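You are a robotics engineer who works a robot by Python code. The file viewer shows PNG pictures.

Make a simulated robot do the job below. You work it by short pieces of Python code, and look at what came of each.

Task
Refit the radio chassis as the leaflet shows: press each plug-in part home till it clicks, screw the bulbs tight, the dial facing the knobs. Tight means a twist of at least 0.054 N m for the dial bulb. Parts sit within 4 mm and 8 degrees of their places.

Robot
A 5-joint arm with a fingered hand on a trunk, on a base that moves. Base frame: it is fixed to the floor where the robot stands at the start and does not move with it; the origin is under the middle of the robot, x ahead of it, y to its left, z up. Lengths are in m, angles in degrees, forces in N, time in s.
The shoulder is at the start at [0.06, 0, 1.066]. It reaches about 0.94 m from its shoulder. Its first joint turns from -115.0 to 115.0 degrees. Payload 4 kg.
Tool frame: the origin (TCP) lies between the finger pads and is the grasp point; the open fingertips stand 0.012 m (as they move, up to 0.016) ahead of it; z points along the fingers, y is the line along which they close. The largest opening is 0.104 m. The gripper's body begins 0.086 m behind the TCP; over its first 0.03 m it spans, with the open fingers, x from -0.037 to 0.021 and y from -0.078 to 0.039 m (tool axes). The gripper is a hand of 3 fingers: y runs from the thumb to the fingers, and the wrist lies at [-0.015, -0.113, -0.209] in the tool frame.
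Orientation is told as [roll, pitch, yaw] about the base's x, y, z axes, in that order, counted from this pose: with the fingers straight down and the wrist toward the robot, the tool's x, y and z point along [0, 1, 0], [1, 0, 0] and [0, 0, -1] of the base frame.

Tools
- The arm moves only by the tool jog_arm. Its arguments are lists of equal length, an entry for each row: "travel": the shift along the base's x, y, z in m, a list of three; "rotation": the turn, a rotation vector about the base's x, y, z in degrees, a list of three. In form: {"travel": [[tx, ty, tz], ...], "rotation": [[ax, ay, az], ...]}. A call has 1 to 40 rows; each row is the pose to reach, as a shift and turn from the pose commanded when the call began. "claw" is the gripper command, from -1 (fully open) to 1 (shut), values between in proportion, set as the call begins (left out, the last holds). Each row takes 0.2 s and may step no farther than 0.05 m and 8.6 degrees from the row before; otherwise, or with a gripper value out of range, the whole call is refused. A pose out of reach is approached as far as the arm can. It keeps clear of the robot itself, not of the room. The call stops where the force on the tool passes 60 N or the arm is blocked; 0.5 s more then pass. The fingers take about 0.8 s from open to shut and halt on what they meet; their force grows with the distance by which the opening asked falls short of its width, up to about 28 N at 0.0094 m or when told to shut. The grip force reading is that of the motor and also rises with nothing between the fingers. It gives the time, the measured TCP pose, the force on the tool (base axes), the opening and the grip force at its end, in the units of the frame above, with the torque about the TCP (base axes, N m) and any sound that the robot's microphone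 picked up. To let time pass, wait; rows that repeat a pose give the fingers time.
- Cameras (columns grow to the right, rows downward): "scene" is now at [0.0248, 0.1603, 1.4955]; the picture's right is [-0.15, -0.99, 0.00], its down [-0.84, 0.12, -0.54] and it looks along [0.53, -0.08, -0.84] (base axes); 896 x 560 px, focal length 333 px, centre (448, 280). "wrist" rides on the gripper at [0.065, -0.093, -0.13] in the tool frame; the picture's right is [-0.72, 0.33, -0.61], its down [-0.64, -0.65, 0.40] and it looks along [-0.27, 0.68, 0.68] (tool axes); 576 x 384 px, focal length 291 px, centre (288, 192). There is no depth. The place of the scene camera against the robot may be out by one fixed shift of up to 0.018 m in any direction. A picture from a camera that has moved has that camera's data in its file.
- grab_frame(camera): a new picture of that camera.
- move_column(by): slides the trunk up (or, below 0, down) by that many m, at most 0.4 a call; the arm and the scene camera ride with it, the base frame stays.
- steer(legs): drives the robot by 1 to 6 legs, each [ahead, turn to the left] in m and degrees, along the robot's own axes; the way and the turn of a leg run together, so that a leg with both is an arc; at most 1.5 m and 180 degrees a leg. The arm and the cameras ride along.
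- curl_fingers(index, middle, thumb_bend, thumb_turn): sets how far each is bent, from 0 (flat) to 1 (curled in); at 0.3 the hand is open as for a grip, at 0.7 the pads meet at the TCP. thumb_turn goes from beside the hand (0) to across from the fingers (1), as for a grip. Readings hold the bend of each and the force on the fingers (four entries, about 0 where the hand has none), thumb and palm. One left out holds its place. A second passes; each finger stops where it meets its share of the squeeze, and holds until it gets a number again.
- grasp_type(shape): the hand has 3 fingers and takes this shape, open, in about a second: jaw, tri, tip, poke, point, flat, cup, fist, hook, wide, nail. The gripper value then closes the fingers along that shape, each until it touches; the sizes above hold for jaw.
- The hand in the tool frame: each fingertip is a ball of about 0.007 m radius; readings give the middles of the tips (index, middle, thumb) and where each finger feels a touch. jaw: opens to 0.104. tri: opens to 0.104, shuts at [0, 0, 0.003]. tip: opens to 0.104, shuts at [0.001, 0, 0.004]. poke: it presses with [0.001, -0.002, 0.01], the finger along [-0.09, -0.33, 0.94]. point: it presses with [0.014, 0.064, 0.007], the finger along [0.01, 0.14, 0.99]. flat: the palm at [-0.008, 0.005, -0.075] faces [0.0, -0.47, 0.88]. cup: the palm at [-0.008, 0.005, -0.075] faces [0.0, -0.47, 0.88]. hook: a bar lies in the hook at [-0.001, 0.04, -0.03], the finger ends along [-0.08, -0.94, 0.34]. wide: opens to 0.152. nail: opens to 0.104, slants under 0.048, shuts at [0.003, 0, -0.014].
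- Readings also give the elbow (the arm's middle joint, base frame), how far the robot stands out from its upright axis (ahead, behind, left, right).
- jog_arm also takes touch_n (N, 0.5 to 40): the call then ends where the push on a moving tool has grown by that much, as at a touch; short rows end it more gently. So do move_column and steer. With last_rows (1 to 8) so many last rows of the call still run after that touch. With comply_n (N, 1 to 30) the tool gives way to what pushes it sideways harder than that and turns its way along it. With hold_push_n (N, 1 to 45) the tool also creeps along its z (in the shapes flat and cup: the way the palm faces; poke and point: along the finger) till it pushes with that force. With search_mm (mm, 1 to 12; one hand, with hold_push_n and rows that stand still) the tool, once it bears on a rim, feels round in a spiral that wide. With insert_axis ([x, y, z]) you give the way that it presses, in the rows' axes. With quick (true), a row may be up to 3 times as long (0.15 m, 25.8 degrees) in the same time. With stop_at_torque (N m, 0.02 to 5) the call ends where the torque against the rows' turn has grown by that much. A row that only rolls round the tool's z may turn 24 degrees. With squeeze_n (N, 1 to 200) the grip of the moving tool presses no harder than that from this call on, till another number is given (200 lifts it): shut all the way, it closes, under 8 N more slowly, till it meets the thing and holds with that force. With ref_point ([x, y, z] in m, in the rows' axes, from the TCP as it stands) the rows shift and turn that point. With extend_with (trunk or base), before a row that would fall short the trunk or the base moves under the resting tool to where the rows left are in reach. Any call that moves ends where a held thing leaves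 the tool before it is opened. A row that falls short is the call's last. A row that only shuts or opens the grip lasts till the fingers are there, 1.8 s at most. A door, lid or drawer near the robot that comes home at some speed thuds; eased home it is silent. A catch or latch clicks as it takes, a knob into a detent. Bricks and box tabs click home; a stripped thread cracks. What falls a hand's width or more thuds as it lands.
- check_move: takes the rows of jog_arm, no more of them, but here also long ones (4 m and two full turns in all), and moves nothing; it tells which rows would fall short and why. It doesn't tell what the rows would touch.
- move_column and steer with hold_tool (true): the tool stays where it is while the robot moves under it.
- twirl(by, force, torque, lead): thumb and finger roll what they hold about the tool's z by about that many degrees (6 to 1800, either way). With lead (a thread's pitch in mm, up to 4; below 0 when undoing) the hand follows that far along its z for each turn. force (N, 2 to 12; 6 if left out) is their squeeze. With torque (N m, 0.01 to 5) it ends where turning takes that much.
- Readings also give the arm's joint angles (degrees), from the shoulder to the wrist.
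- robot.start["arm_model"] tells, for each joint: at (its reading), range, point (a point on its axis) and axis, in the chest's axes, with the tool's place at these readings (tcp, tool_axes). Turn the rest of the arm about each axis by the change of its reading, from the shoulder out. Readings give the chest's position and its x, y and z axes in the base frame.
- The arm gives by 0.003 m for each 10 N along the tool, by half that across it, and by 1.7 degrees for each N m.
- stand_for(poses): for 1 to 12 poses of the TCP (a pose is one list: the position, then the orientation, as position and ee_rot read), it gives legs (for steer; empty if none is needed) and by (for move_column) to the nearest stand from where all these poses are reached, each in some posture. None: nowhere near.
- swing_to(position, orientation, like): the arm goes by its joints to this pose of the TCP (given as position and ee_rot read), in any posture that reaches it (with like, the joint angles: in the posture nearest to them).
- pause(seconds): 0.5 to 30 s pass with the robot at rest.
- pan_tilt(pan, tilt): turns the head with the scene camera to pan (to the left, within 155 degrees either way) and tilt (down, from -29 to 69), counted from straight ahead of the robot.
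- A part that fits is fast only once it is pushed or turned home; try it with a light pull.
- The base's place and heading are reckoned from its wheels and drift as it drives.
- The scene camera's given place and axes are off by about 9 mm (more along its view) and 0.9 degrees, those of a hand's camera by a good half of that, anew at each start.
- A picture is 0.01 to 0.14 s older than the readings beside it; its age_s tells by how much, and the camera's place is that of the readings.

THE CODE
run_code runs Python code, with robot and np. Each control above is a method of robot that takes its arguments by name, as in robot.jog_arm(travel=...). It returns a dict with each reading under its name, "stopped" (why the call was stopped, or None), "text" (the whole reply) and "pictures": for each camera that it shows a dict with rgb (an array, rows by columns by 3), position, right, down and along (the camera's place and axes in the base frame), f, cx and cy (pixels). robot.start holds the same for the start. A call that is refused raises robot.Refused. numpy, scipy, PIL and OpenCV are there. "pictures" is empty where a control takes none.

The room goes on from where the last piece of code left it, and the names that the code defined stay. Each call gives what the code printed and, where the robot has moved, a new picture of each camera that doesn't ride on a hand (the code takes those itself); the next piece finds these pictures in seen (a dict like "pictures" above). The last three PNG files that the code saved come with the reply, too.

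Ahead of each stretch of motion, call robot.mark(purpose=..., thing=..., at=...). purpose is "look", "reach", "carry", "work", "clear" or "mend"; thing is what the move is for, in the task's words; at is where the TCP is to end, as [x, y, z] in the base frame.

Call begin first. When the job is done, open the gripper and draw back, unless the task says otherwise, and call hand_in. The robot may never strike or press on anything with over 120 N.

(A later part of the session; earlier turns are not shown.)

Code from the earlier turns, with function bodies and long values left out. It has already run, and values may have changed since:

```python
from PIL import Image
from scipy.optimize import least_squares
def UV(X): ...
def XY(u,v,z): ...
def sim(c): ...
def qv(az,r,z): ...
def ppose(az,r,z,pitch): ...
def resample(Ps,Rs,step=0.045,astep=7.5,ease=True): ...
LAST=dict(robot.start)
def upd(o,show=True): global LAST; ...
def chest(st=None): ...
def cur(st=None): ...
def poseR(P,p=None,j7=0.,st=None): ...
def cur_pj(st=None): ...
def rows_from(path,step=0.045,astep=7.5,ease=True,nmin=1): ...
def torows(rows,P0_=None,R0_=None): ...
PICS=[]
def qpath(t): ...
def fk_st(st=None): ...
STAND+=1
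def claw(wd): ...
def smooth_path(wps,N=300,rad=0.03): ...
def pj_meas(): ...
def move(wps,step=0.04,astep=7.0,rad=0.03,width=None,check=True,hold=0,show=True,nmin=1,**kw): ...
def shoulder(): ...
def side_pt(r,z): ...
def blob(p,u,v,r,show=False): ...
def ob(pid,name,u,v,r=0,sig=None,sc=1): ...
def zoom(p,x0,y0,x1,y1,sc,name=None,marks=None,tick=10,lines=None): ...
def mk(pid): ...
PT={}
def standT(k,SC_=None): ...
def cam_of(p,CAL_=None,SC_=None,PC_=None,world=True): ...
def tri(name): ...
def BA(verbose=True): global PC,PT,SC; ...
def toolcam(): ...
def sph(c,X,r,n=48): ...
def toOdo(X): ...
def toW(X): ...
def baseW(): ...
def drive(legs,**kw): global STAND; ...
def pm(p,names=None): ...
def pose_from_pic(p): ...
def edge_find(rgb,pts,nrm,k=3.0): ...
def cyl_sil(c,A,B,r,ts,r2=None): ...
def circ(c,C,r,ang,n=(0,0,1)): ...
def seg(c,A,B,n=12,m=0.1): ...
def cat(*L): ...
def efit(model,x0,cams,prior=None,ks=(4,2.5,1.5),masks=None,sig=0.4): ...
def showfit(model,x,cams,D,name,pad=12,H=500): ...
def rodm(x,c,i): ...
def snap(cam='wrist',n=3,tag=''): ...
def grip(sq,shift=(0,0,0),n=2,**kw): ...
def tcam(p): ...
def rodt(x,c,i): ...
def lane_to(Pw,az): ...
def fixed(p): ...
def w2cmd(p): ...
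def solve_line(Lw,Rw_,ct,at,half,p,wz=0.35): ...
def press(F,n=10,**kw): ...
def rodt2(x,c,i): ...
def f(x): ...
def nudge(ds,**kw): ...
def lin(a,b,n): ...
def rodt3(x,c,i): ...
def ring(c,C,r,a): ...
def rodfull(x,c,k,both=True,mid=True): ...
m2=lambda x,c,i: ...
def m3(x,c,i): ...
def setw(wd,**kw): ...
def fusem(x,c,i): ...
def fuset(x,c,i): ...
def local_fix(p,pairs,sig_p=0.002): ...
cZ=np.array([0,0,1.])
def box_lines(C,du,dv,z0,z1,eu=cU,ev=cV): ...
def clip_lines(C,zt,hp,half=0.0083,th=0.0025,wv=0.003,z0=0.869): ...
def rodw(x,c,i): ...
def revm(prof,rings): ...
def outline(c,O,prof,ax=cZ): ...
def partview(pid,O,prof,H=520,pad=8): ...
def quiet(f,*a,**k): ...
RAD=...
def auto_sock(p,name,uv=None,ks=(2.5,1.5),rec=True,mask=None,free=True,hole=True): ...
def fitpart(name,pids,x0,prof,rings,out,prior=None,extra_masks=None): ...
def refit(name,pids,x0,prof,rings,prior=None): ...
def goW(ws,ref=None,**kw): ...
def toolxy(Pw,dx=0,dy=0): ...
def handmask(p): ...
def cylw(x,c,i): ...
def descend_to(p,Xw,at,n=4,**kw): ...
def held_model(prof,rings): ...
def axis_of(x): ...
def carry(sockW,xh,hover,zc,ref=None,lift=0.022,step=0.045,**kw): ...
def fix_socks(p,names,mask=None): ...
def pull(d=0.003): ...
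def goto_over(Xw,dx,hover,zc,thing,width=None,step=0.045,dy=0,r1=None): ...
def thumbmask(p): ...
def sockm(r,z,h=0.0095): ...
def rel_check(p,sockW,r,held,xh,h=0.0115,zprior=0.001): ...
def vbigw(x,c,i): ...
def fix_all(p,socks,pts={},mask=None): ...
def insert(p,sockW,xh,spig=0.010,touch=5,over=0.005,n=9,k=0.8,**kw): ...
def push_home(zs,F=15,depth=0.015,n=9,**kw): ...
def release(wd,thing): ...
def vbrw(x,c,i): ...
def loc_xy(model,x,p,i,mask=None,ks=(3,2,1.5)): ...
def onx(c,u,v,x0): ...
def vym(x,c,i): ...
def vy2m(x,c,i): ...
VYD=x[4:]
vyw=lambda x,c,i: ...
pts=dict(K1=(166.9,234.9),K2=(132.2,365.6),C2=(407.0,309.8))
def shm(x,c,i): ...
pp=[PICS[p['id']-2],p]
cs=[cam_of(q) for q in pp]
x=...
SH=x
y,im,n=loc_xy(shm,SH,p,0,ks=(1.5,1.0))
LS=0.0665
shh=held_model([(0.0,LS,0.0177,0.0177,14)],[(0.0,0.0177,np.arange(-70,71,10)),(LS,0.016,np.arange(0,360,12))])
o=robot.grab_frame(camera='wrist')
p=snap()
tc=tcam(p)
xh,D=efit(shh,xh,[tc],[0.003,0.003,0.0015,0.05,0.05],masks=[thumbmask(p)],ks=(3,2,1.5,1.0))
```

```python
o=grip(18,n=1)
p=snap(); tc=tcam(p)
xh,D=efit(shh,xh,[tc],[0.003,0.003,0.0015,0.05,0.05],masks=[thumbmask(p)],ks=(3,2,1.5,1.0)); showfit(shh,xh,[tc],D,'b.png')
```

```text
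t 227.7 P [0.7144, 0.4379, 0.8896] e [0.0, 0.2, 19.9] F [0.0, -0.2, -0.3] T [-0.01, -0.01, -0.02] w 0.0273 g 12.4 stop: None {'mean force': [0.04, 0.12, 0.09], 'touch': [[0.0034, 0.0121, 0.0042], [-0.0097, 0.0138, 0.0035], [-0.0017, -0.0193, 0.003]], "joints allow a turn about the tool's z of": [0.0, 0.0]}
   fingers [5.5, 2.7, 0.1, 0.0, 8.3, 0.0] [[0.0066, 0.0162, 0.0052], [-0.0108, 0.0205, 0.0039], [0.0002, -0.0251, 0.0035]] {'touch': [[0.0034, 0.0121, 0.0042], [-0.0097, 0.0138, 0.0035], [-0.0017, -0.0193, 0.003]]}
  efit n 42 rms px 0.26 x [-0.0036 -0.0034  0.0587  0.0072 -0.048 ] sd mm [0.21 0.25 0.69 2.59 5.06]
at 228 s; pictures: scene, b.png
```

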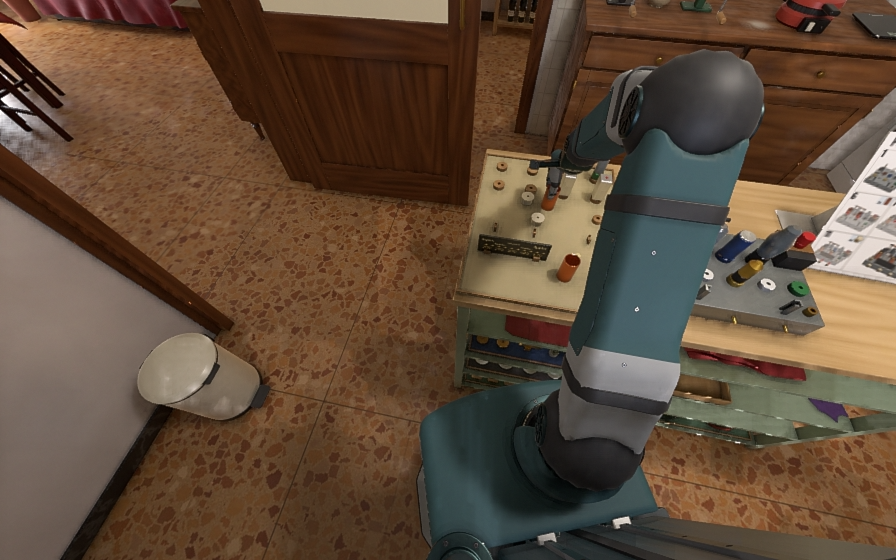

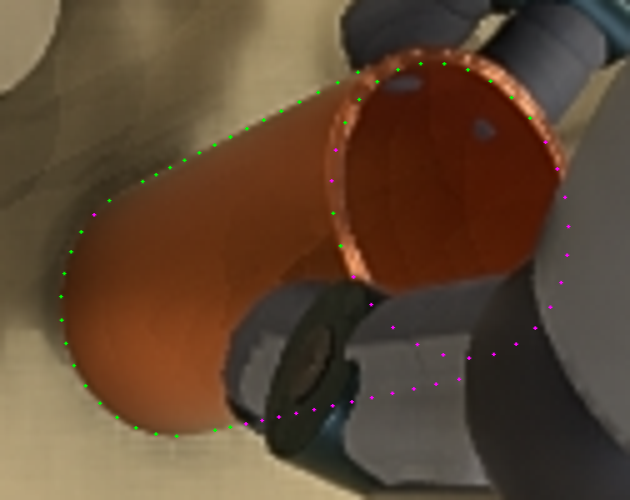

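```python
xh=np.array([-0.003,-0.0015,0.0612,0.005,-0.04])
top=PT['Y2']+cZ*0.061
T=toOdo(toolxy(PT['Y2'],xh[0],xh[1])+[0,0,xh[2]-0.012])
robot.mark(purpose='carry',thing='orange shield',at=T.tolist())
P_,R_=cur(); Tw=toolxy(top,xh[0],xh[1])+[0,0,xh[2]+0.010]; To=toOdo(Tw); zc=1.043
move([[P_[0],P_[1],zc],[To[0],To[1],zc],To],rad=[0.055,0.022],step=0.04)
p=snap(); tc=tcam(p)
xh,D=efit(shh,xh,[tc],[0.003,0.003,0.0007,0.05,0.05],masks=[thumbmask(p)],ks=(3,2,1.5,1.0)); showfit(shh,xh,[tc],D,'b.png')
zoom(p,0,0,576,384,2,'a.png',marks=pm(p),tick=50)
```

```text
t 231.7 P [0.6675, -0.0074, 1.0156] e [0.2, 0.1, -25.1] F [-0.2, 0.3, -0.2] T [0.01, -0.03, -0.01] w 0.0253 g 17.6 stop: None {'touch': [[0.0029, 0.0103, 0.0033], [-0.0107, 0.0148, 0.0036], [-0.0012, -0.0183, 0.0025]], "joints allow a turn about the tool's z of": [0.0, 0.0]}
   err mm [0.5 0.6 0.5] rot [ 0.22  0.01 -0.28]
  efit n 31 rms px 0.34 x [-0.007  -0.0033  0.0608  0.052  -0.0318] sd mm [0.21 0.22 0.62 6.15 6.79]
at 232 s; pictures: scene, b.png, a.png
```

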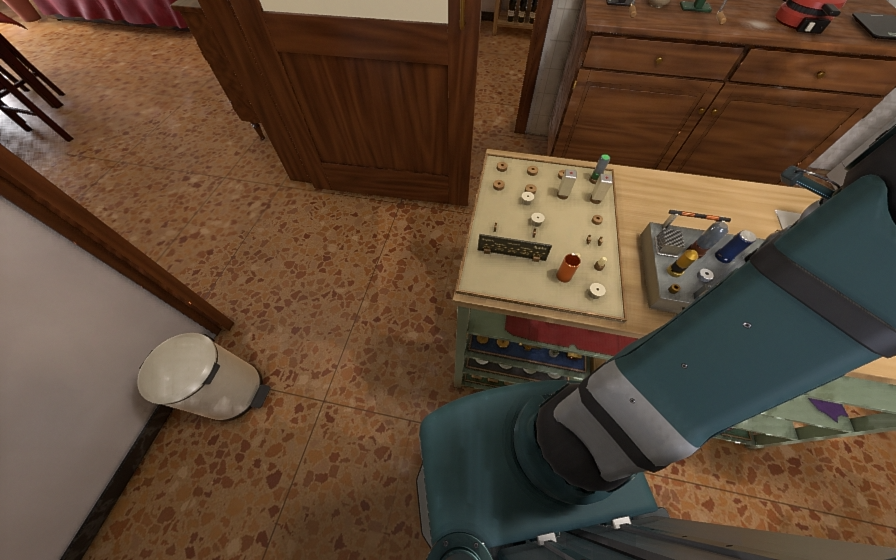

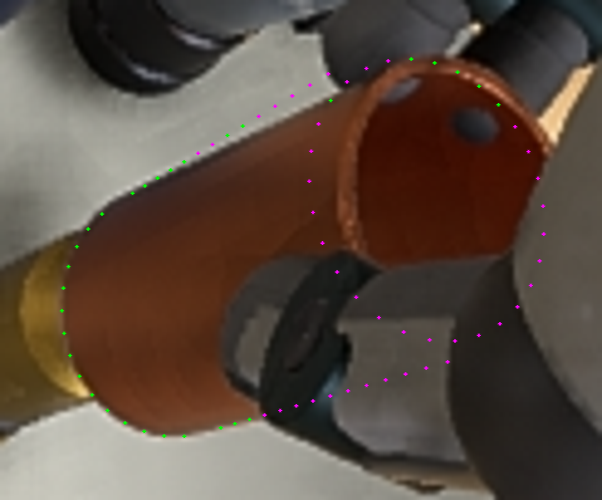

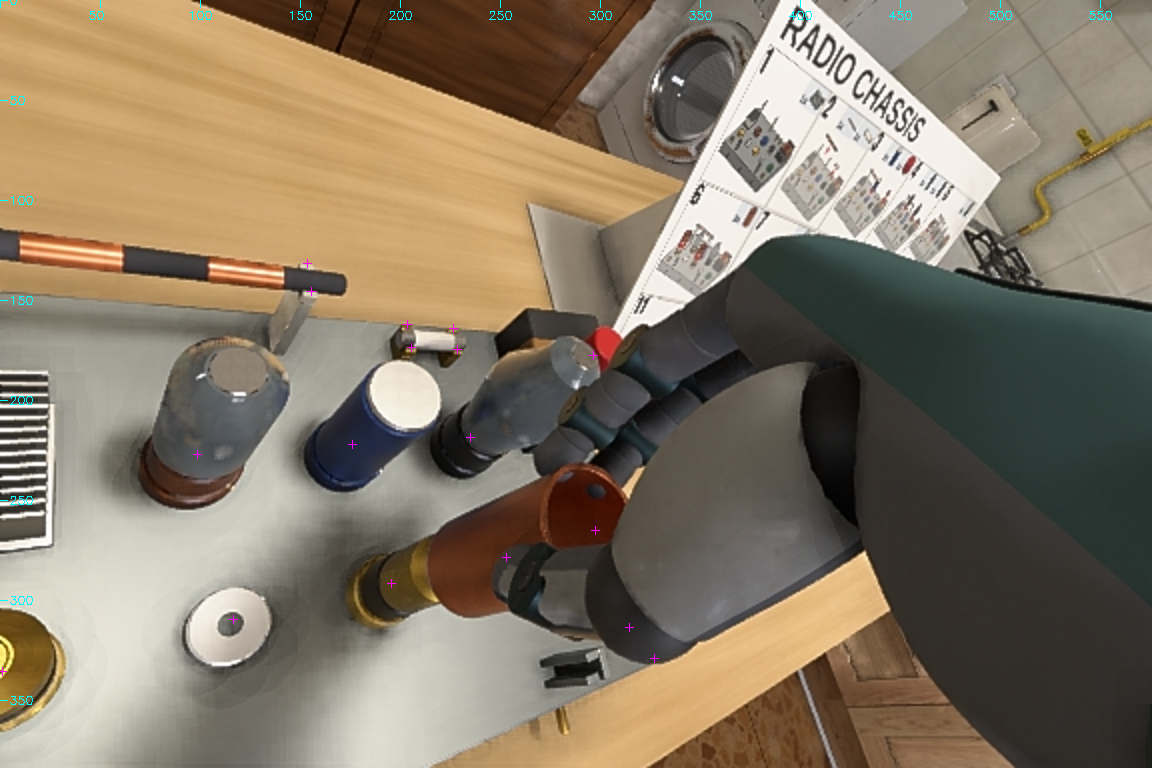

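```python
ims=[]
for x0 in ([-0.006,-0.004,0.0612,0.0,-0.04],[-0.005,-0.003,0.0612,-0.02,-0.03]):
    x,D=efit(shh,x0,[tc],[0.003,0.003,0.001,0.05,0.05],masks=[thumbmask(p)],ks=(2.5,2,1.5,1.0)); ims.append(showfit(shh,x,[tc],D,None))
Image.fromarray(np.hstack(ims)).save('b.png')
zoom(p,160,215,320,325,7,'a.png',tick=10)
```

```text
efit n 42 rms px 0.24 x [-0.0063 -0.0036  0.06   -0.0082 -0.0289] sd mm [0.2  0.23 0.65 2.89 5.44]
  efit n 42 rms px 0.24 x [-0.0063 -0.0036  0.06   -0.0084 -0.0286] sd mm [0.2  0.23 0.65 2.91 5.45]
at 232 s; pictures: b.png, a.png
```

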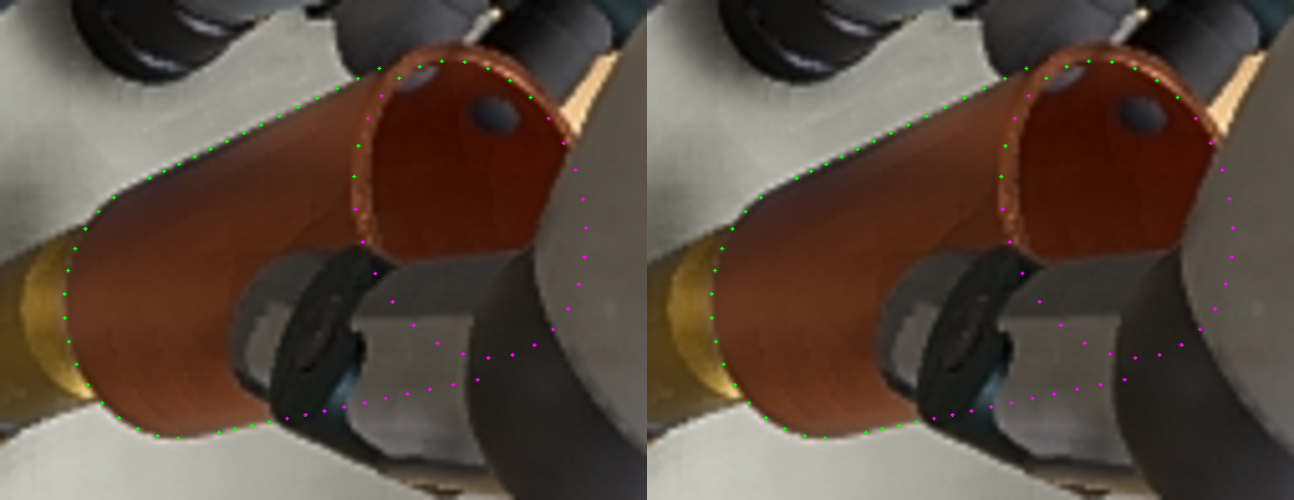

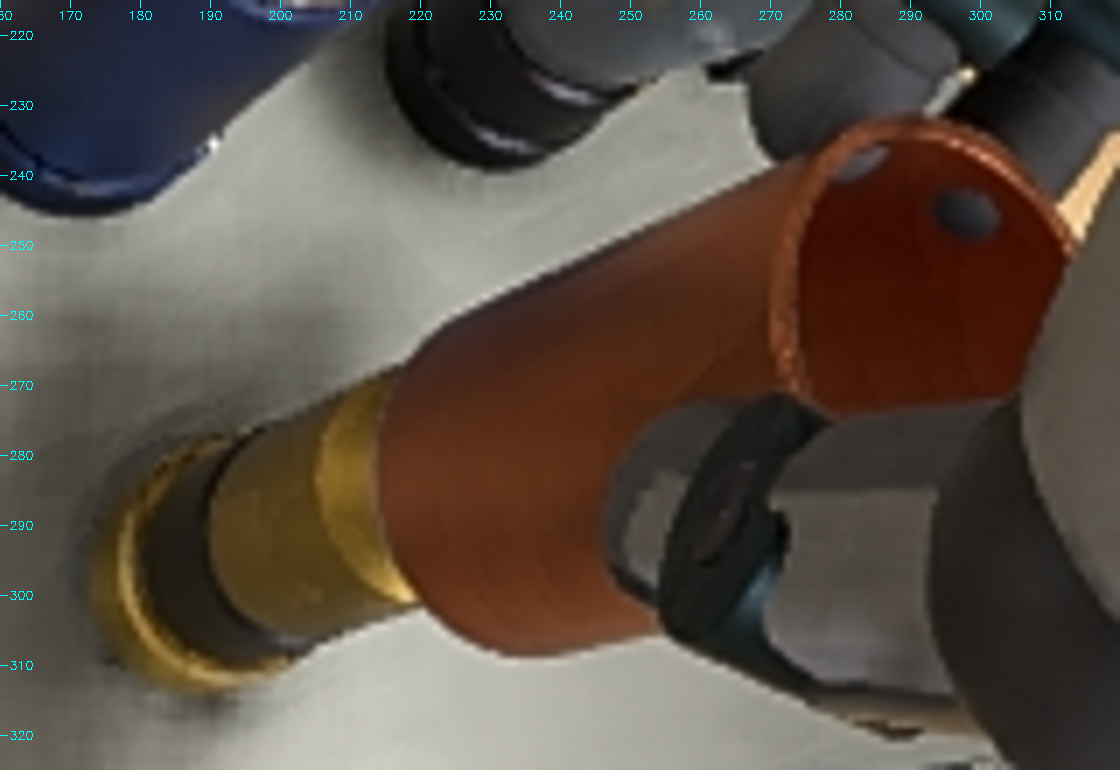

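```python
def curve_fit_pts(fun,x0,prior,sig=0.4):
    """fun(x)->list of (dense polyline px, picked pts)"""
    x0=np.array(x0,float)
    def f(x):
        r=[]
        for L,Q in fun(x):
            for q in Q:
                d=L-np.array(q); i=np.argmin((d**2).sum(1)); i=min(max(i,1),len(L)-2); t=L[i+1]-L[i-1]; t/=np.linalg.norm(t); r.append((d[i,0]*t[1]-d[i,1]*t[0])/sig)
        return np.r_[r,(x-x0)/np.asarray(prior)]
    s=least_squares(f,x0,x_scale=np.asarray(prior)); sd=np.sqrt(np.diag(np.linalg.pinv(s.jac.T@s.jac)))
    print('  fit',s.x,'sd',sd,'res px',(s.fun[:-len(x0)]*sig).round(1)); return s.x
IN=[(274,257),(274.3,265),(275.5,246),(279,239.5),(284,236),(290,234.8),(296,236),(302,240),(308,246.5),(311,251)]
OUT=[(270,257),(270.5,265),(272,246),(283,232.8),(290,231.8),(297,233),(304,237.5),(310,243.5),(314,250)]
BOT=[(214,284),(215.2,275),(218.3,266.5),(223,261),(215.5,293),(220.2,301.3),(228,307),(236,308.7)]
S1_=[(231,257.2),(245,250.7),(260,243.8),(273,238)]; S2_=[(246,307.6),(252,306.2)]
def shf(x):
    a=axis_of(x); A=x[:3]; B=A+a*LS; an=np.arange(0,361,1.); t=np.linspace(-0.1,1.1,200); s=cyl_sil(tc,A,B,0.0177,t)[0]; s1,s2=(s[:200],s[200:]) if s[:200,1].mean()<s[200:,1].mean() else (s[200:],s[:200])
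    return [(circ(tc,B,0.016,an,a)[0],IN),(circ(tc,B,0.0178,an,a)[0],OUT),(circ(tc,A,0.0177,an,a)[0],BOT),(s1,S1_),(s2,S2_)]
x=curve_fit_pts(shf,[-0.006,-0.0035,0.0605,0,-0.03],[0.003,0.003,0.003,0.05,0.05])
zoom(p,160,215,320,325,7,'a.png',tick=10,lines=[(L,(0,255,255)) for L,_ in shf(x)])
xs_=x
q,x_=auto_sock(p,'W1',uv=(115.2,312),ks=(3,2,1.5),free=False)
local_fix(p,[(PT['W1'],q)],0.0015); c=cam_of(p)
def vinst(x,c,i):
    O=XY(x[0],x[1],PT['Y2'][2]); zb,zk,zs,zt,rb,ry,rt=VYD
    return cat(circ(c,O-cZ*0.012,0.015,np.arange(-70,71,8)),circ(c,O+cZ*(zk-zb),ry,np.arange(-70,71,10)),circ(c,O+cZ*(zs-zb),ry,np.arange(-50,51,10)),cyl_sil(c,O+cZ*(zk-zb),O+cZ*(zs-zb),ry,np.linspace(0.1,0.9,8)))
y,D=efit(vinst,UV(PT['Y2'])[:2],[c],[0.003,0.003],ks=(3,2,1.2)); showfit(vinst,y,[c],D,'b.png'); print(UV(PT['Y2']))
```

```text
fit [-0.0068 -0.0029  0.0625 -0.0311  0.0019] sd [0.0002 0.0002 0.0005 0.0023 0.0043] res px [-1.  -0.6 -0.3  0.2  0.2 -0.  -0.2 -0.8 -0.9 -0.7  0.3  0.5  0.1  0.3  0.   0.3  0.1  0.4  0.4 -0.5 -0.7  0.2  0.8 -0.1  0.1 -0.  -0.  -0.5 -0.4 -0.3 -0.
  0.7  0.6]
   85 W1 n 45 uv [115.2 312.4] d mm [-1.8  1. ] r [ 4.21 13.82]
  local fix mm [ 1.6745 -0.9578  0.2867] res [ 0.  -0.1]
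  efit n 55 rms px 0.31 x [ 0.6134 -0.2491] sd mm [0.07 0.07]
[ 0.6137 -0.2487  0.8829]
at 232 s; pictures: a.png, b.png
```

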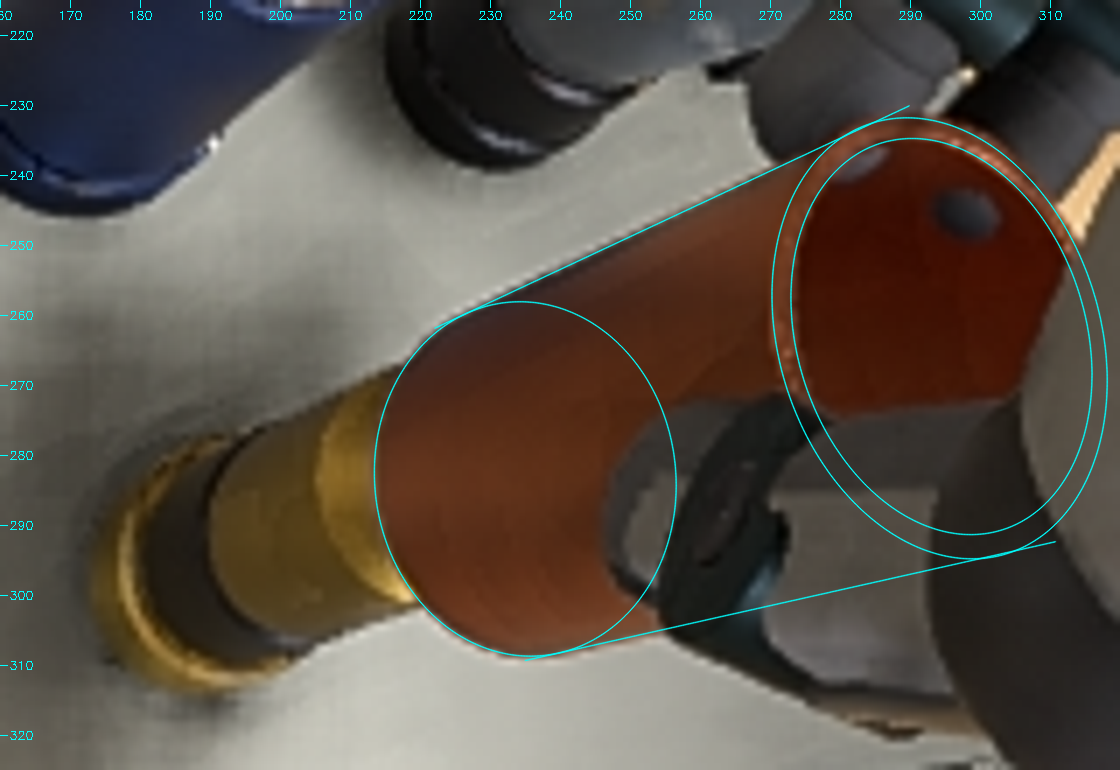

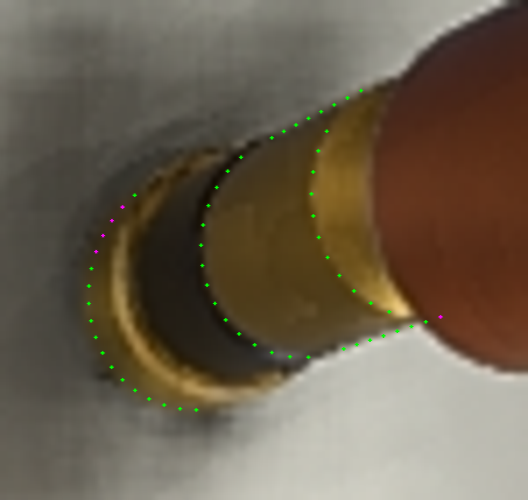

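```python
def pose_for(p,Xw,pt,a,k=1.0):
    """joint-feasible (P,p,j7) that puts tool point pt at world Xw with tool axis a upright"""
    Pw,Rw=fixed(p); f_,dR=w2cmd(p); Rz,t=standT(STAND)
    P_,R_=cur(); p0,j0=pj_meas(); R0_=poseR(P_,p0,j0); E=(Rz.T@Rw)@R0_.T
    lean=(E@R0_@a)[:2]; So=f_(Xw)
    def f(x):
        R=E@poseR(x[:3],x[3],x[4]); return np.r_[x[:3]+R@pt-So,0.1*((R@a)[:2]-lean*(1-k))]
    s=least_squares(f,np.r_[P_,p0,j0],x_scale=[.001,.001,.001,1,1]).x
    print('  lateral mm',(UV(Xw-(Pw+Rw@pt))*1000).round(1),'lean',np.degrees(UV(Rw@a)[:2]).round(1),'p,j7',np.round([p0,j0],1),'->',s[3:].round(1),'TCP shift',(UV(Rz@(s[:3]-P_))*1000).round(1))
    return s,(P_,p0,j0,R0_)
def lower(p,Xw,xh,gap,over,n,touch,k=0.9,na=3,**kw):
    s,(P_,p0,j0,R0_)=pose_for(p,Xw,np.array(xh[:3]),axis_of(xh),k); dz=s[2]-P_[2]; W=[]
    for i in range(na):
        w=np.sin((i+1)/na*np.pi/2); W.append((np.r_[P_[:2]+(s[:2]-P_[:2])*w,P_[2]-gap*((i+1)/na)**1.5],p0+(s[3]-p0)*w,j0+(s[4]-j0)*w))
    for i in range(n): W.append((np.r_[s[:2],P_[2]-gap+(dz-over+gap)*(i+1)/n],s[3],s[4]))
    o=upd(robot.jog_arm(**torows([(w[0],poseR(*w)) for w in W],P_,R0_),touch_n=touch,**kw))
    print('  left to seat mm %.1f'%(1000*(cur()[0][2]-s[2])),o['finger forces'],o['fingertips'],'HEARD',o.get('heard')); return s[2],o
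xh=np.array([-0.0066,-0.003,0.0618,-0.025,-0.005])
seat=XY(y[0],y[1],PT['Y2'][2]-0.012)
robot.mark(purpose='work',thing='orange shield',at=(cur()[0]-[0,0,0.082]).tolist())
zs,o=lower(p,seat,xh,0.009,0.003,18,4,squeeze_n=12,claw=1)
p=snap(); zoom(p,170,190,370,330,5,'a.png')
```

```text
lateral mm [  3.4   1.9 -82.1] lean [-1.3 -0.9] p,j7 [53.   0.2] -> [53.2 -2.2] TCP shift [  4.5   3.2 -82.3]
t 235.4 P [0.6693, -0.0031, 0.9622] e [-1.2, 0.4, -22.7] F [-0.1, -0.4, -0.8] T [0.01, 0.03, 0.02] w 0.0254 g 12.1 stop: stopped in row 16: the force on the tool changed by as much as was asked; the commanded pose now lies on the row's line, as far along as the tool got {'touch': [[0.0038, 0.0103, 0.0041], [-0.0096, 0.0148, 0.0031], [-0.0017, -0.0188, 0.0031]], "joints allow a turn about the tool's z of": [0.0, 0.0], 'stopped in row 16': "the force on the tool changed by as much as was asked; the commanded pose now lies on the row's line, as far along as the tool got"}
  left to seat mm 30.0 [5.6, 6.1, 0.1, 0.0, 9.9, 0.1] [[0.0063, 0.0134, 0.0036], [-0.0108, 0.02, 0.0035], [-0.0013, -0.0234, 0.0036]] HEARD None
at 235 s; pictures: scene, a.png
```

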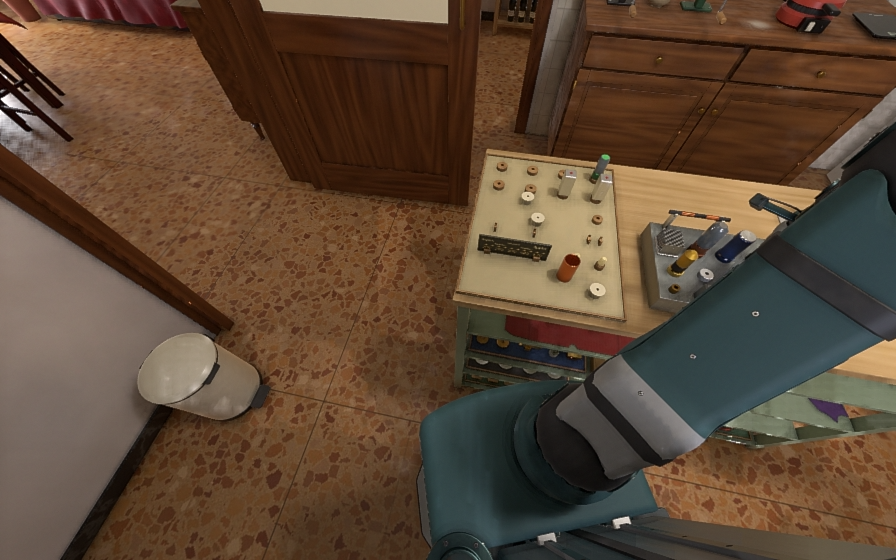

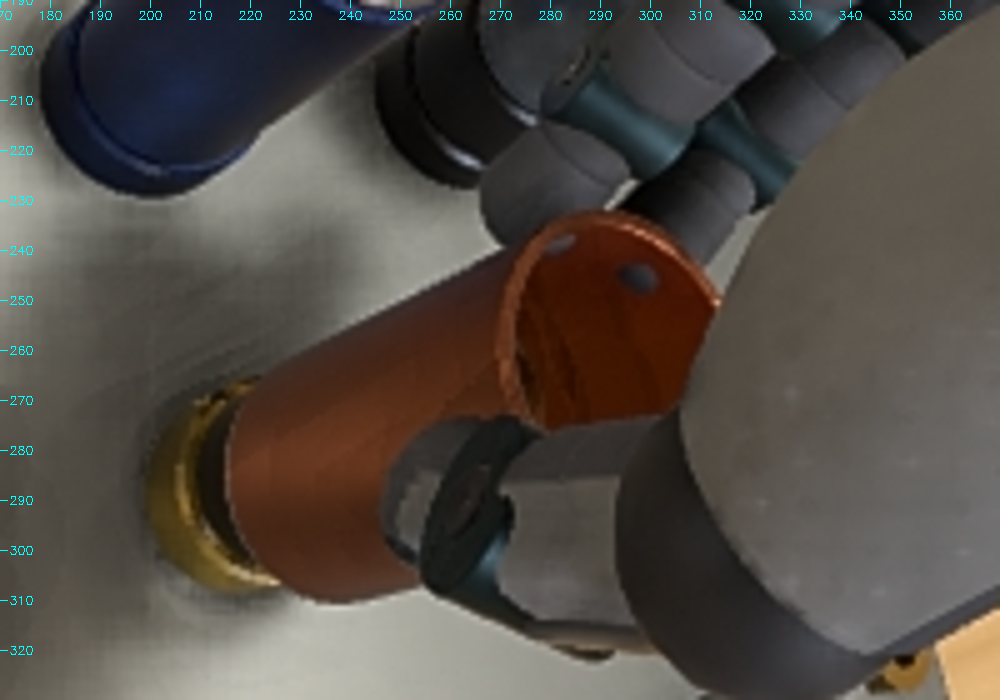

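```python
tc=tcam(p)
shh=held_model([(0.0,LS,0.0177,0.0177,14)],[(0.0,0.0177,np.arange(-70,71,10)),(LS,0.0158,np.arange(0,360,12))])
q,x_=auto_sock(p,'W1',ks=(4,2,1.5),free=False)
local_fix(p,[(PT['W1'],q)],0.0015)
x,S_=rel_check(p,PT['Y2'],RAD['Y2'],shh,[-0.0075,-0.0035,0.0618,-0.02,-0.005],h=0.012)
print(UV(S_-PT['Y2'])*1000)
zoom(p,190,225,320,320,8,'b.png')
```

```text
86 W1 n 45 uv [136.4 300.3] d mm [-0.   1.1] r [ 4.2  13.77]
  local fix mm [ 0.0065 -0.9991  0.2467] res [ 0. -0.]
  efit n 44 rms px 0.28 x [-0.0081 -0.0038  0.0617 -0.0084  0.0047] sd mm [0.16 0.17 0.44 2.3  4.12]
  efit n 29 rms px 0.34 x [ 0.6619 -0.0163] sd mm [0.09 0.1 ]
  socket-bottom mm [  2.4   1.4 -16.1] socket-tip [ 2.6  1.4 -6.1] lean [0.9 0.1]
[0.0998 0.5107 0.    ]
at 235 s; pictures: a.png, b.png
```

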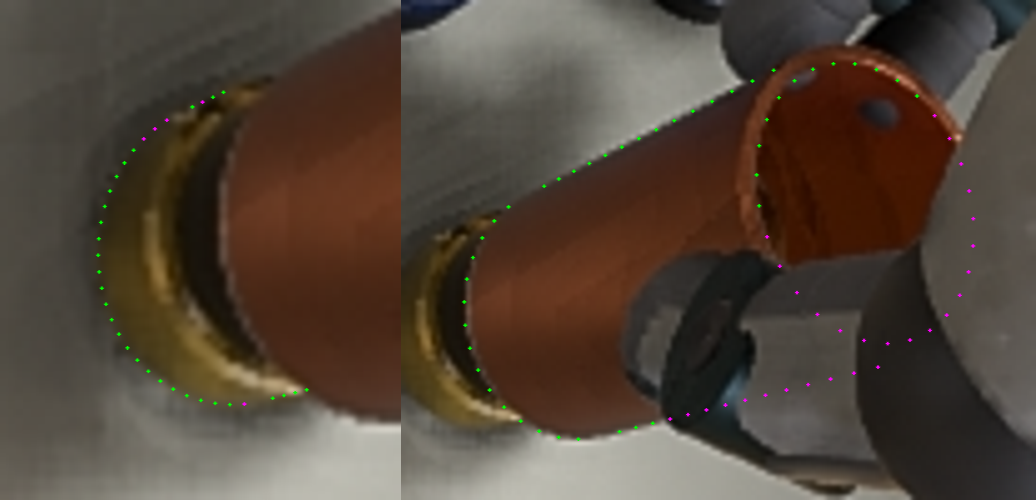

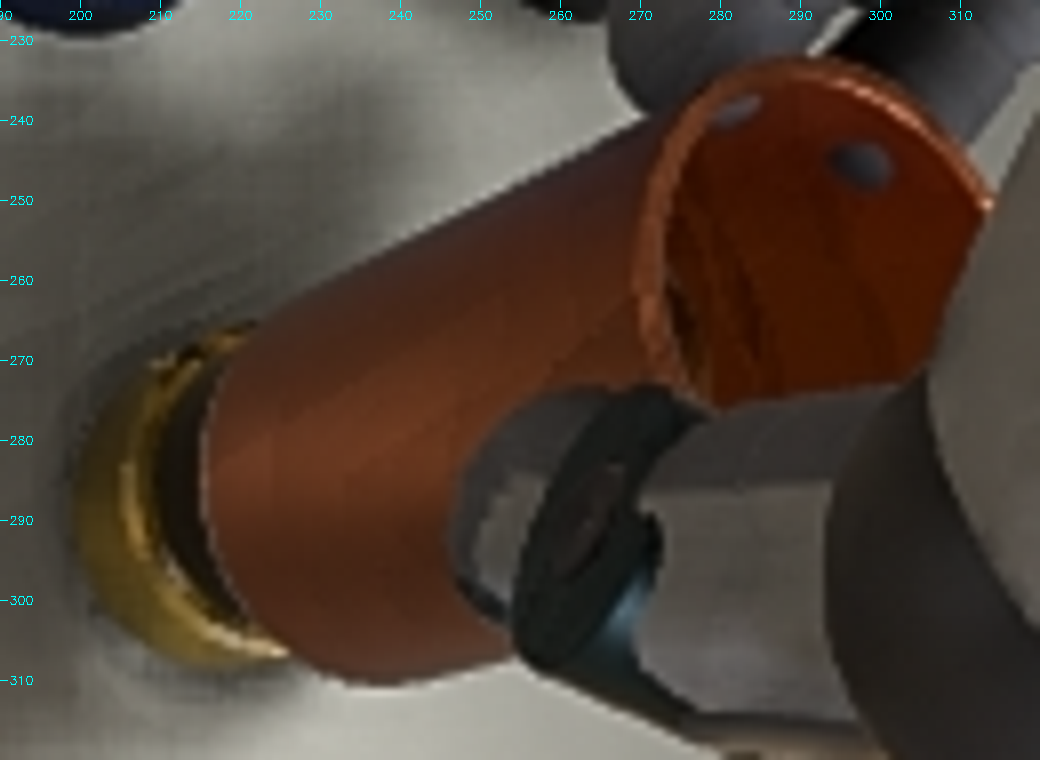

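```python
xh=x.copy(); seat=S_-[0,0,0.012]
zs,o=lower(p,seat,xh,0.003,0.004,10,5,k=0.6,na=2)
p=snap(); zoom(p,170,190,370,330,5,'a.png')
x,S_=rel_check(p,PT['Y2'],RAD['Y2'],shh,xh,h=0.012)
```

```text
lateral mm [  2.4   1.4 -28.1] lean [0.9 0.1] p,j7 [53.3 -2. ] -> [53.  -1.3] TCP shift [  1.9   1.3 -28. ]
t 238.2 P [0.6706, -0.0021, 0.9317] e [-1.1, -0.4, -22.7] F [0.3, -0.3, 1.5] T [-0.02, 0.02, -0.02] w 0.0254 g 11.9 stop: None {'touch': [[0.0027, 0.0105, 0.0035], [-0.0091, 0.0147, 0.0026], [-0.0017, -0.018, 0.0027]], "joints allow a turn about the tool's z of": [0.0, 0.0]}
  left to seat mm -0.5 [5.3, 6.3, 0.0, 0.0, 9.9, 0.0] [[0.0063, 0.0134, 0.0036], [-0.0108, 0.02, 0.0035], [-0.0013, -0.0234, 0.0036]] HEARD None
  efit n 40 rms px 0.20 x [-0.0088 -0.0035  0.0617  0.0009  0.0077] sd mm [0.17 0.17 0.44 2.24 4.07]
  efit n 16 rms px 0.31 x [ 0.6608 -0.0135] sd mm [0.2  0.09]
  socket-bottom mm [ 1.3  3.7 14.4] socket-tip [ 1.4  3.9 24.4] lean [0.7 0.9]
at 238 s; pictures: scene, a.png
```

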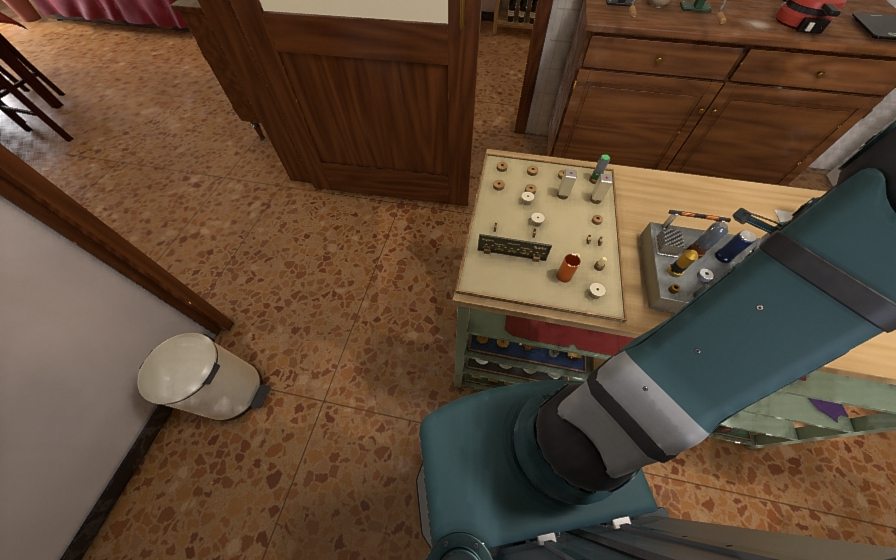

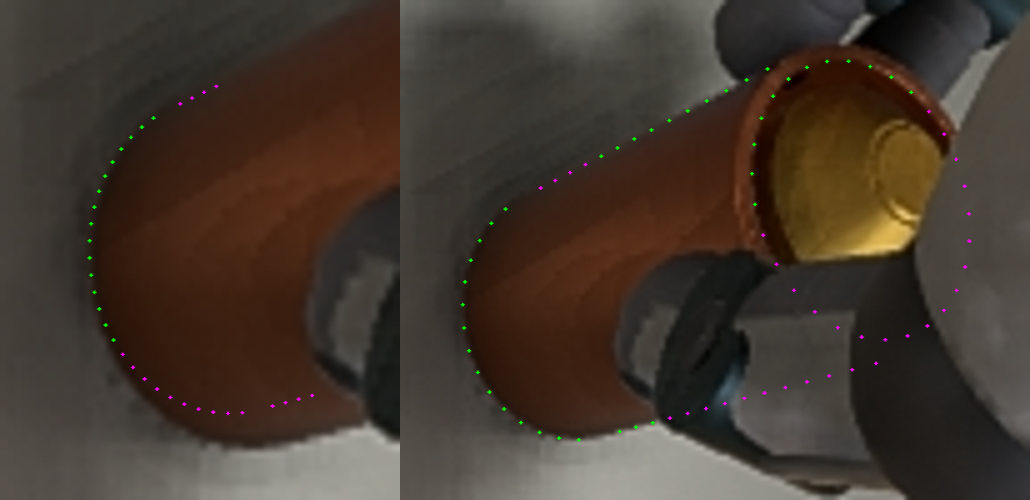

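```python
o=push_home(zs,10,0.009,n=6)
p=snap(); tc=tcam(p)
x,D=efit(shh,x,[tc],[0.003,0.003,0.002,0.05,0.05],masks=[thumbmask(p)],ks=(3,2,1.5,1.0)); showfit(shh,x,[tc],D,'b.png')
Pw,Rw=fixed(p); print(UV(Pw+Rw@x[:3]))
```

```text
t 239.9 P [0.6706, 0.0006, 0.9226] e [-1.0, -0.5, -22.4] F [4.5, 3.5, 2.8] T [-0.03, -0.04, 0.02] w 0.0194 g 12.0 stop: None {'touch': [None, [-0.0117, 0.0123, 0.0038], [-0.0028, -0.0114, 0.0024]], "joints allow a turn about the tool's z of": [0.0, 0.0]}
  left to seat mm -9.6 [0.0, 6.1, 0.0, 0.0, 6.1, 0.1] HEARD None
  efit n 8 rms px 0.32 x [-0.0092 -0.0031  0.0615 -0.0381  0.023 ] sd mm [ 0.48  0.55  1.65 21.91 22.08]
[ 0.6144 -0.2474  0.8594]
at 240 s; pictures: scene, b.png
```

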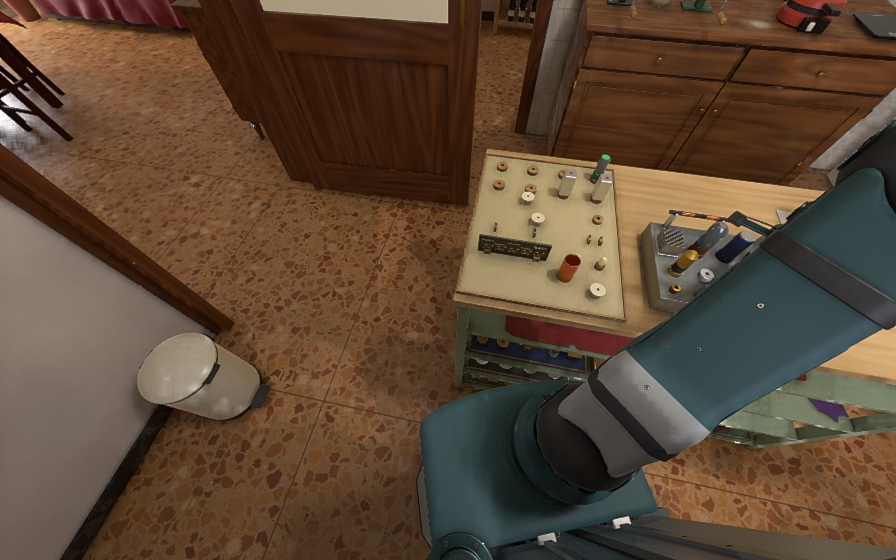

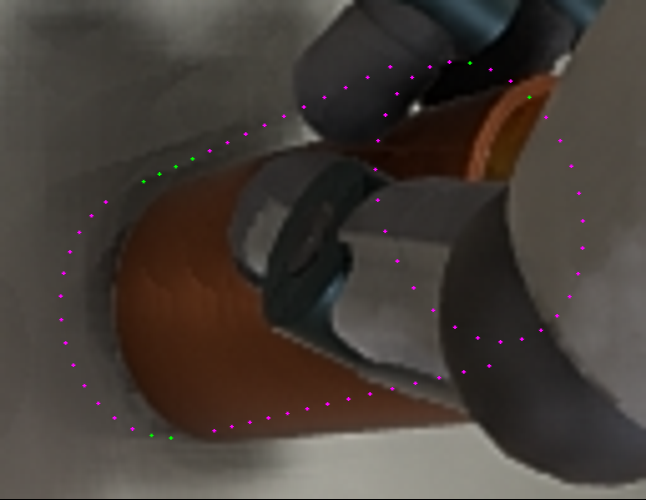

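```python
release(0.054,'orange shield')
p=snap(); zoom(p,190,200,340,330,6,'b.png')
Xg=PT['S2'].copy(); Xg[2]=0.889
goto_over(Xg,-0.0015,0.033,0.995,'orange shield',r1=0.022)
p=snap(); c=cam_of(p)
zoom(p,0,0,576,384,2,'a.png',marks=pm(p),tick=50)
```

```text
t 241.6 P [0.6709, -0.0011, 0.9218] e [-1.0, -0.3, -22.5] F [-0.4, 0.4, 0.1] T [0.04, -0.01, 0.01] w 0.0539 g 0.1 stop: None {'mean force': [1.45, 1.12, 0.63], "joints allow a turn about the tool's z of": [0.0, 0.0]}
t 244.6 P [0.5171, 0.3136, 0.9207] e [0.1, 0.3, 12.1] F [0.2, 0.8, -0.1] T [0.0, -0.01, -0.01] w 0.0539 g 0.0 stop: None {"joints allow a turn about the tool's z of": [0.0, 0.0]}
   err mm [-0.4 -0.2 -1.3] rot [ 0.03  0.31 -0.21]
at 245 s; pictures: scene, b.png, a.png
```

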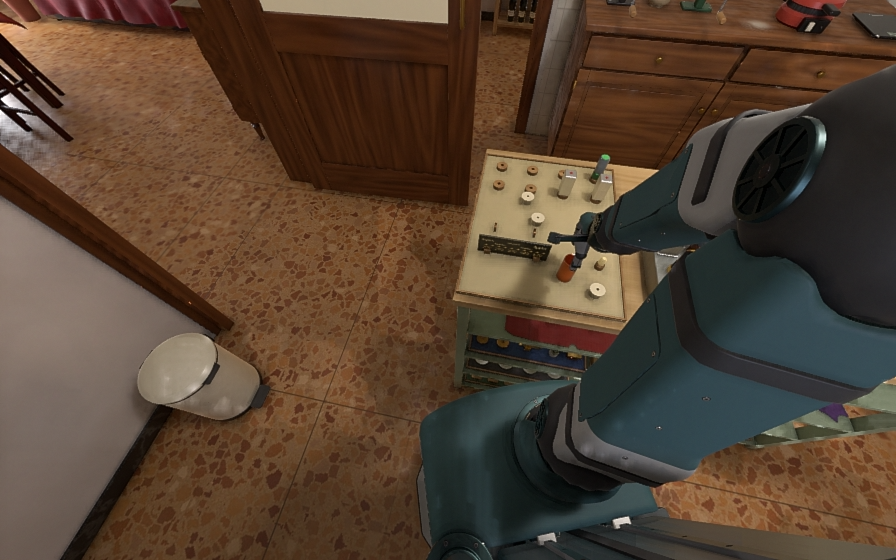

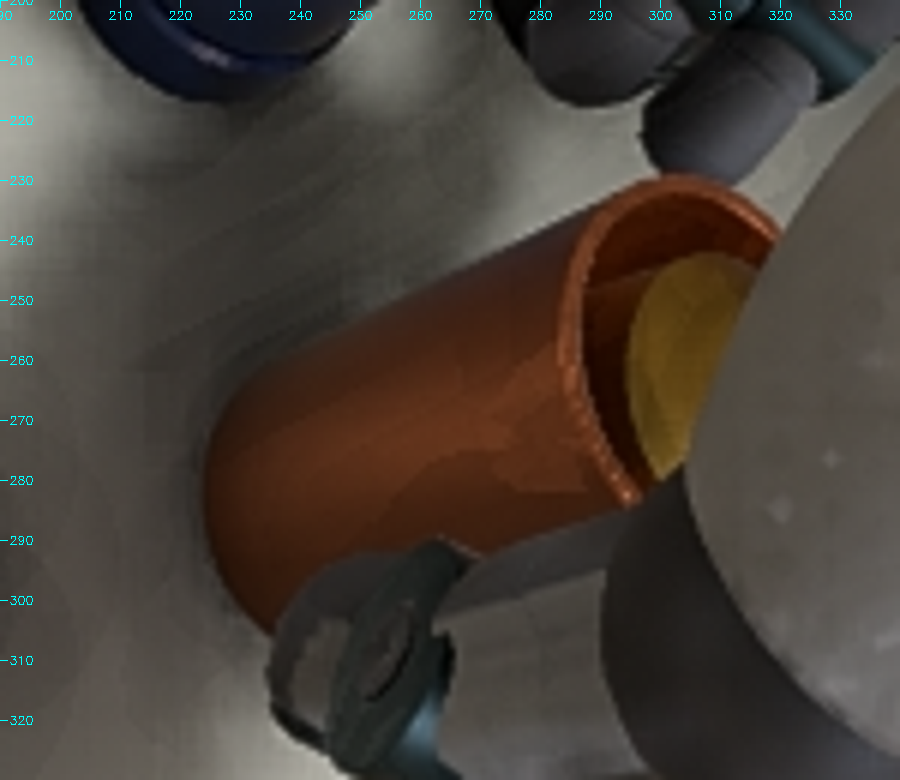

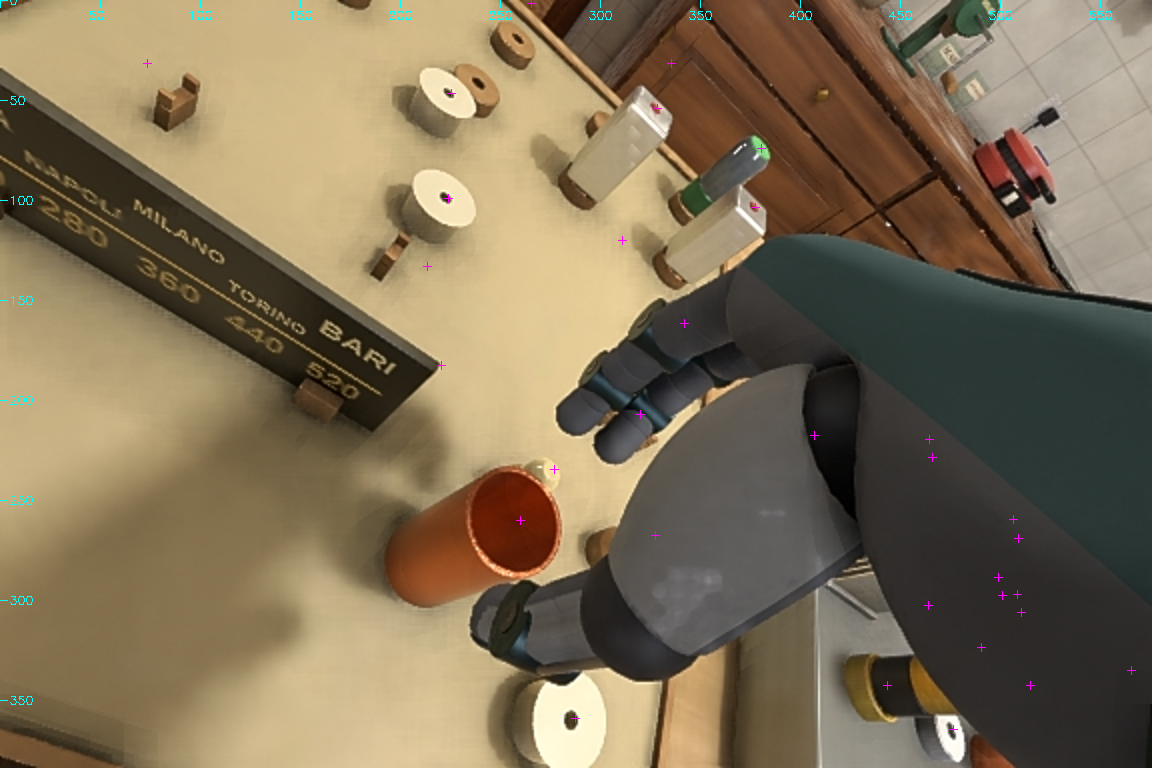

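```python
pts=dict(K1=(224.7,46.5),K2=(222.7,98.5),K3=(285.6,360.3),C1=(328.0,53.6),C2=(377.0,103.3))
for n,uv in pts.items(): ob(p['id'],n,*uv,sig=0.6)
local_fix(p,[(PT[n],uv) for n,uv in pts.items()]); c=cam_of(p)
y,im,n=loc_xy(shm,np.r_[UV(PT['S2'])[:2],SH[2:]],p,0,ks=(3,2,1.5,1.0)); Image.fromarray(im).save('a.png'); print(LAST['fingertips'])
if n>45 and np.linalg.norm(y-UV(PT['S2'])[:2])<0.004:
    descend_to(p,XY(y[0],y[1],0.8855),(-0.001,-0.002,0.0035))
    o=grip(9,n=1)
    if o['grip_force']<4: o=grip(9,n=1)
    p=snap(); tc=tcam(p)
    xh,D=efit(shh,[-0.001,-0.002,0.0615,0,0],[tc],[0.003,0.003,0.001,0.03,0.03],masks=[thumbmask(p)],ks=(3,2,1.5,1.0)); showfit(shh,xh,[tc],D,'b.png')
    print(fixed(p)[0][2]-0.8275)
```

```text
local fix mm [ 1.1924 -1.503  -0.171 ] res [-0.3 -0.3  0.1  0.1  0.1 -0.1 -0.1  0.3  0.1  0.1]
  efit n 63 rms px 0.16 x [0.5898 0.1041] sd mm [0.06 0.05]
[[0.0055, 0.0327, 0.0042], [-0.0098, 0.0344, 0.004], [-0.0002, -0.0354, 0.003]]
  go mm [  2.7   1.3 -30.5]
t 245.8 P [0.5202, 0.3154, 0.8902] e [0.2, 0.4, 12.0] F [-0.6, 0.3, 0.1] T [0.0, 0.02, 0.02] w 0.0539 g 0.0 stop: None {"joints allow a turn about the tool's z of": [0.0, 0.0]}
t 247.3 P [0.52, 0.3152, 0.8905] e [0.1, 0.3, 12.1] F [0.0, 0.1, 0.7] T [-0.01, 0.03, -0.05] w 0.029 g 5.9 stop: None {'mean force': [0.15, 0.14, 0.13], 'touch': [[0.0041, 0.0144, 0.0042], [-0.0097, 0.0151, 0.0048], [-0.0011, -0.019, 0.0033]], "joints allow a turn about the tool's z of": [0.0, 0.0]}
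   fingers [4.4, 1.4, 0.0, 0.0, 5.7, 0.0] [[0.0057, 0.0187, 0.0046], [-0.0109, 0.0199, 0.0046], [0.0003, -0.0247, 0.0037]] {'touch': [[0.0041, 0.0144, 0.0042], [-0.0097, 0.0151, 0.0048], [-0.0011, -0.019, 0.0033]]}
  efit n 42 rms px 0.34 x [-0.0034 -0.003   0.0623  0.032   0.0149] sd mm [0.19 0.21 0.56 2.56 4.65]
0.06160540766092715
at 247 s; pictures: scene, a.png, b.png
```

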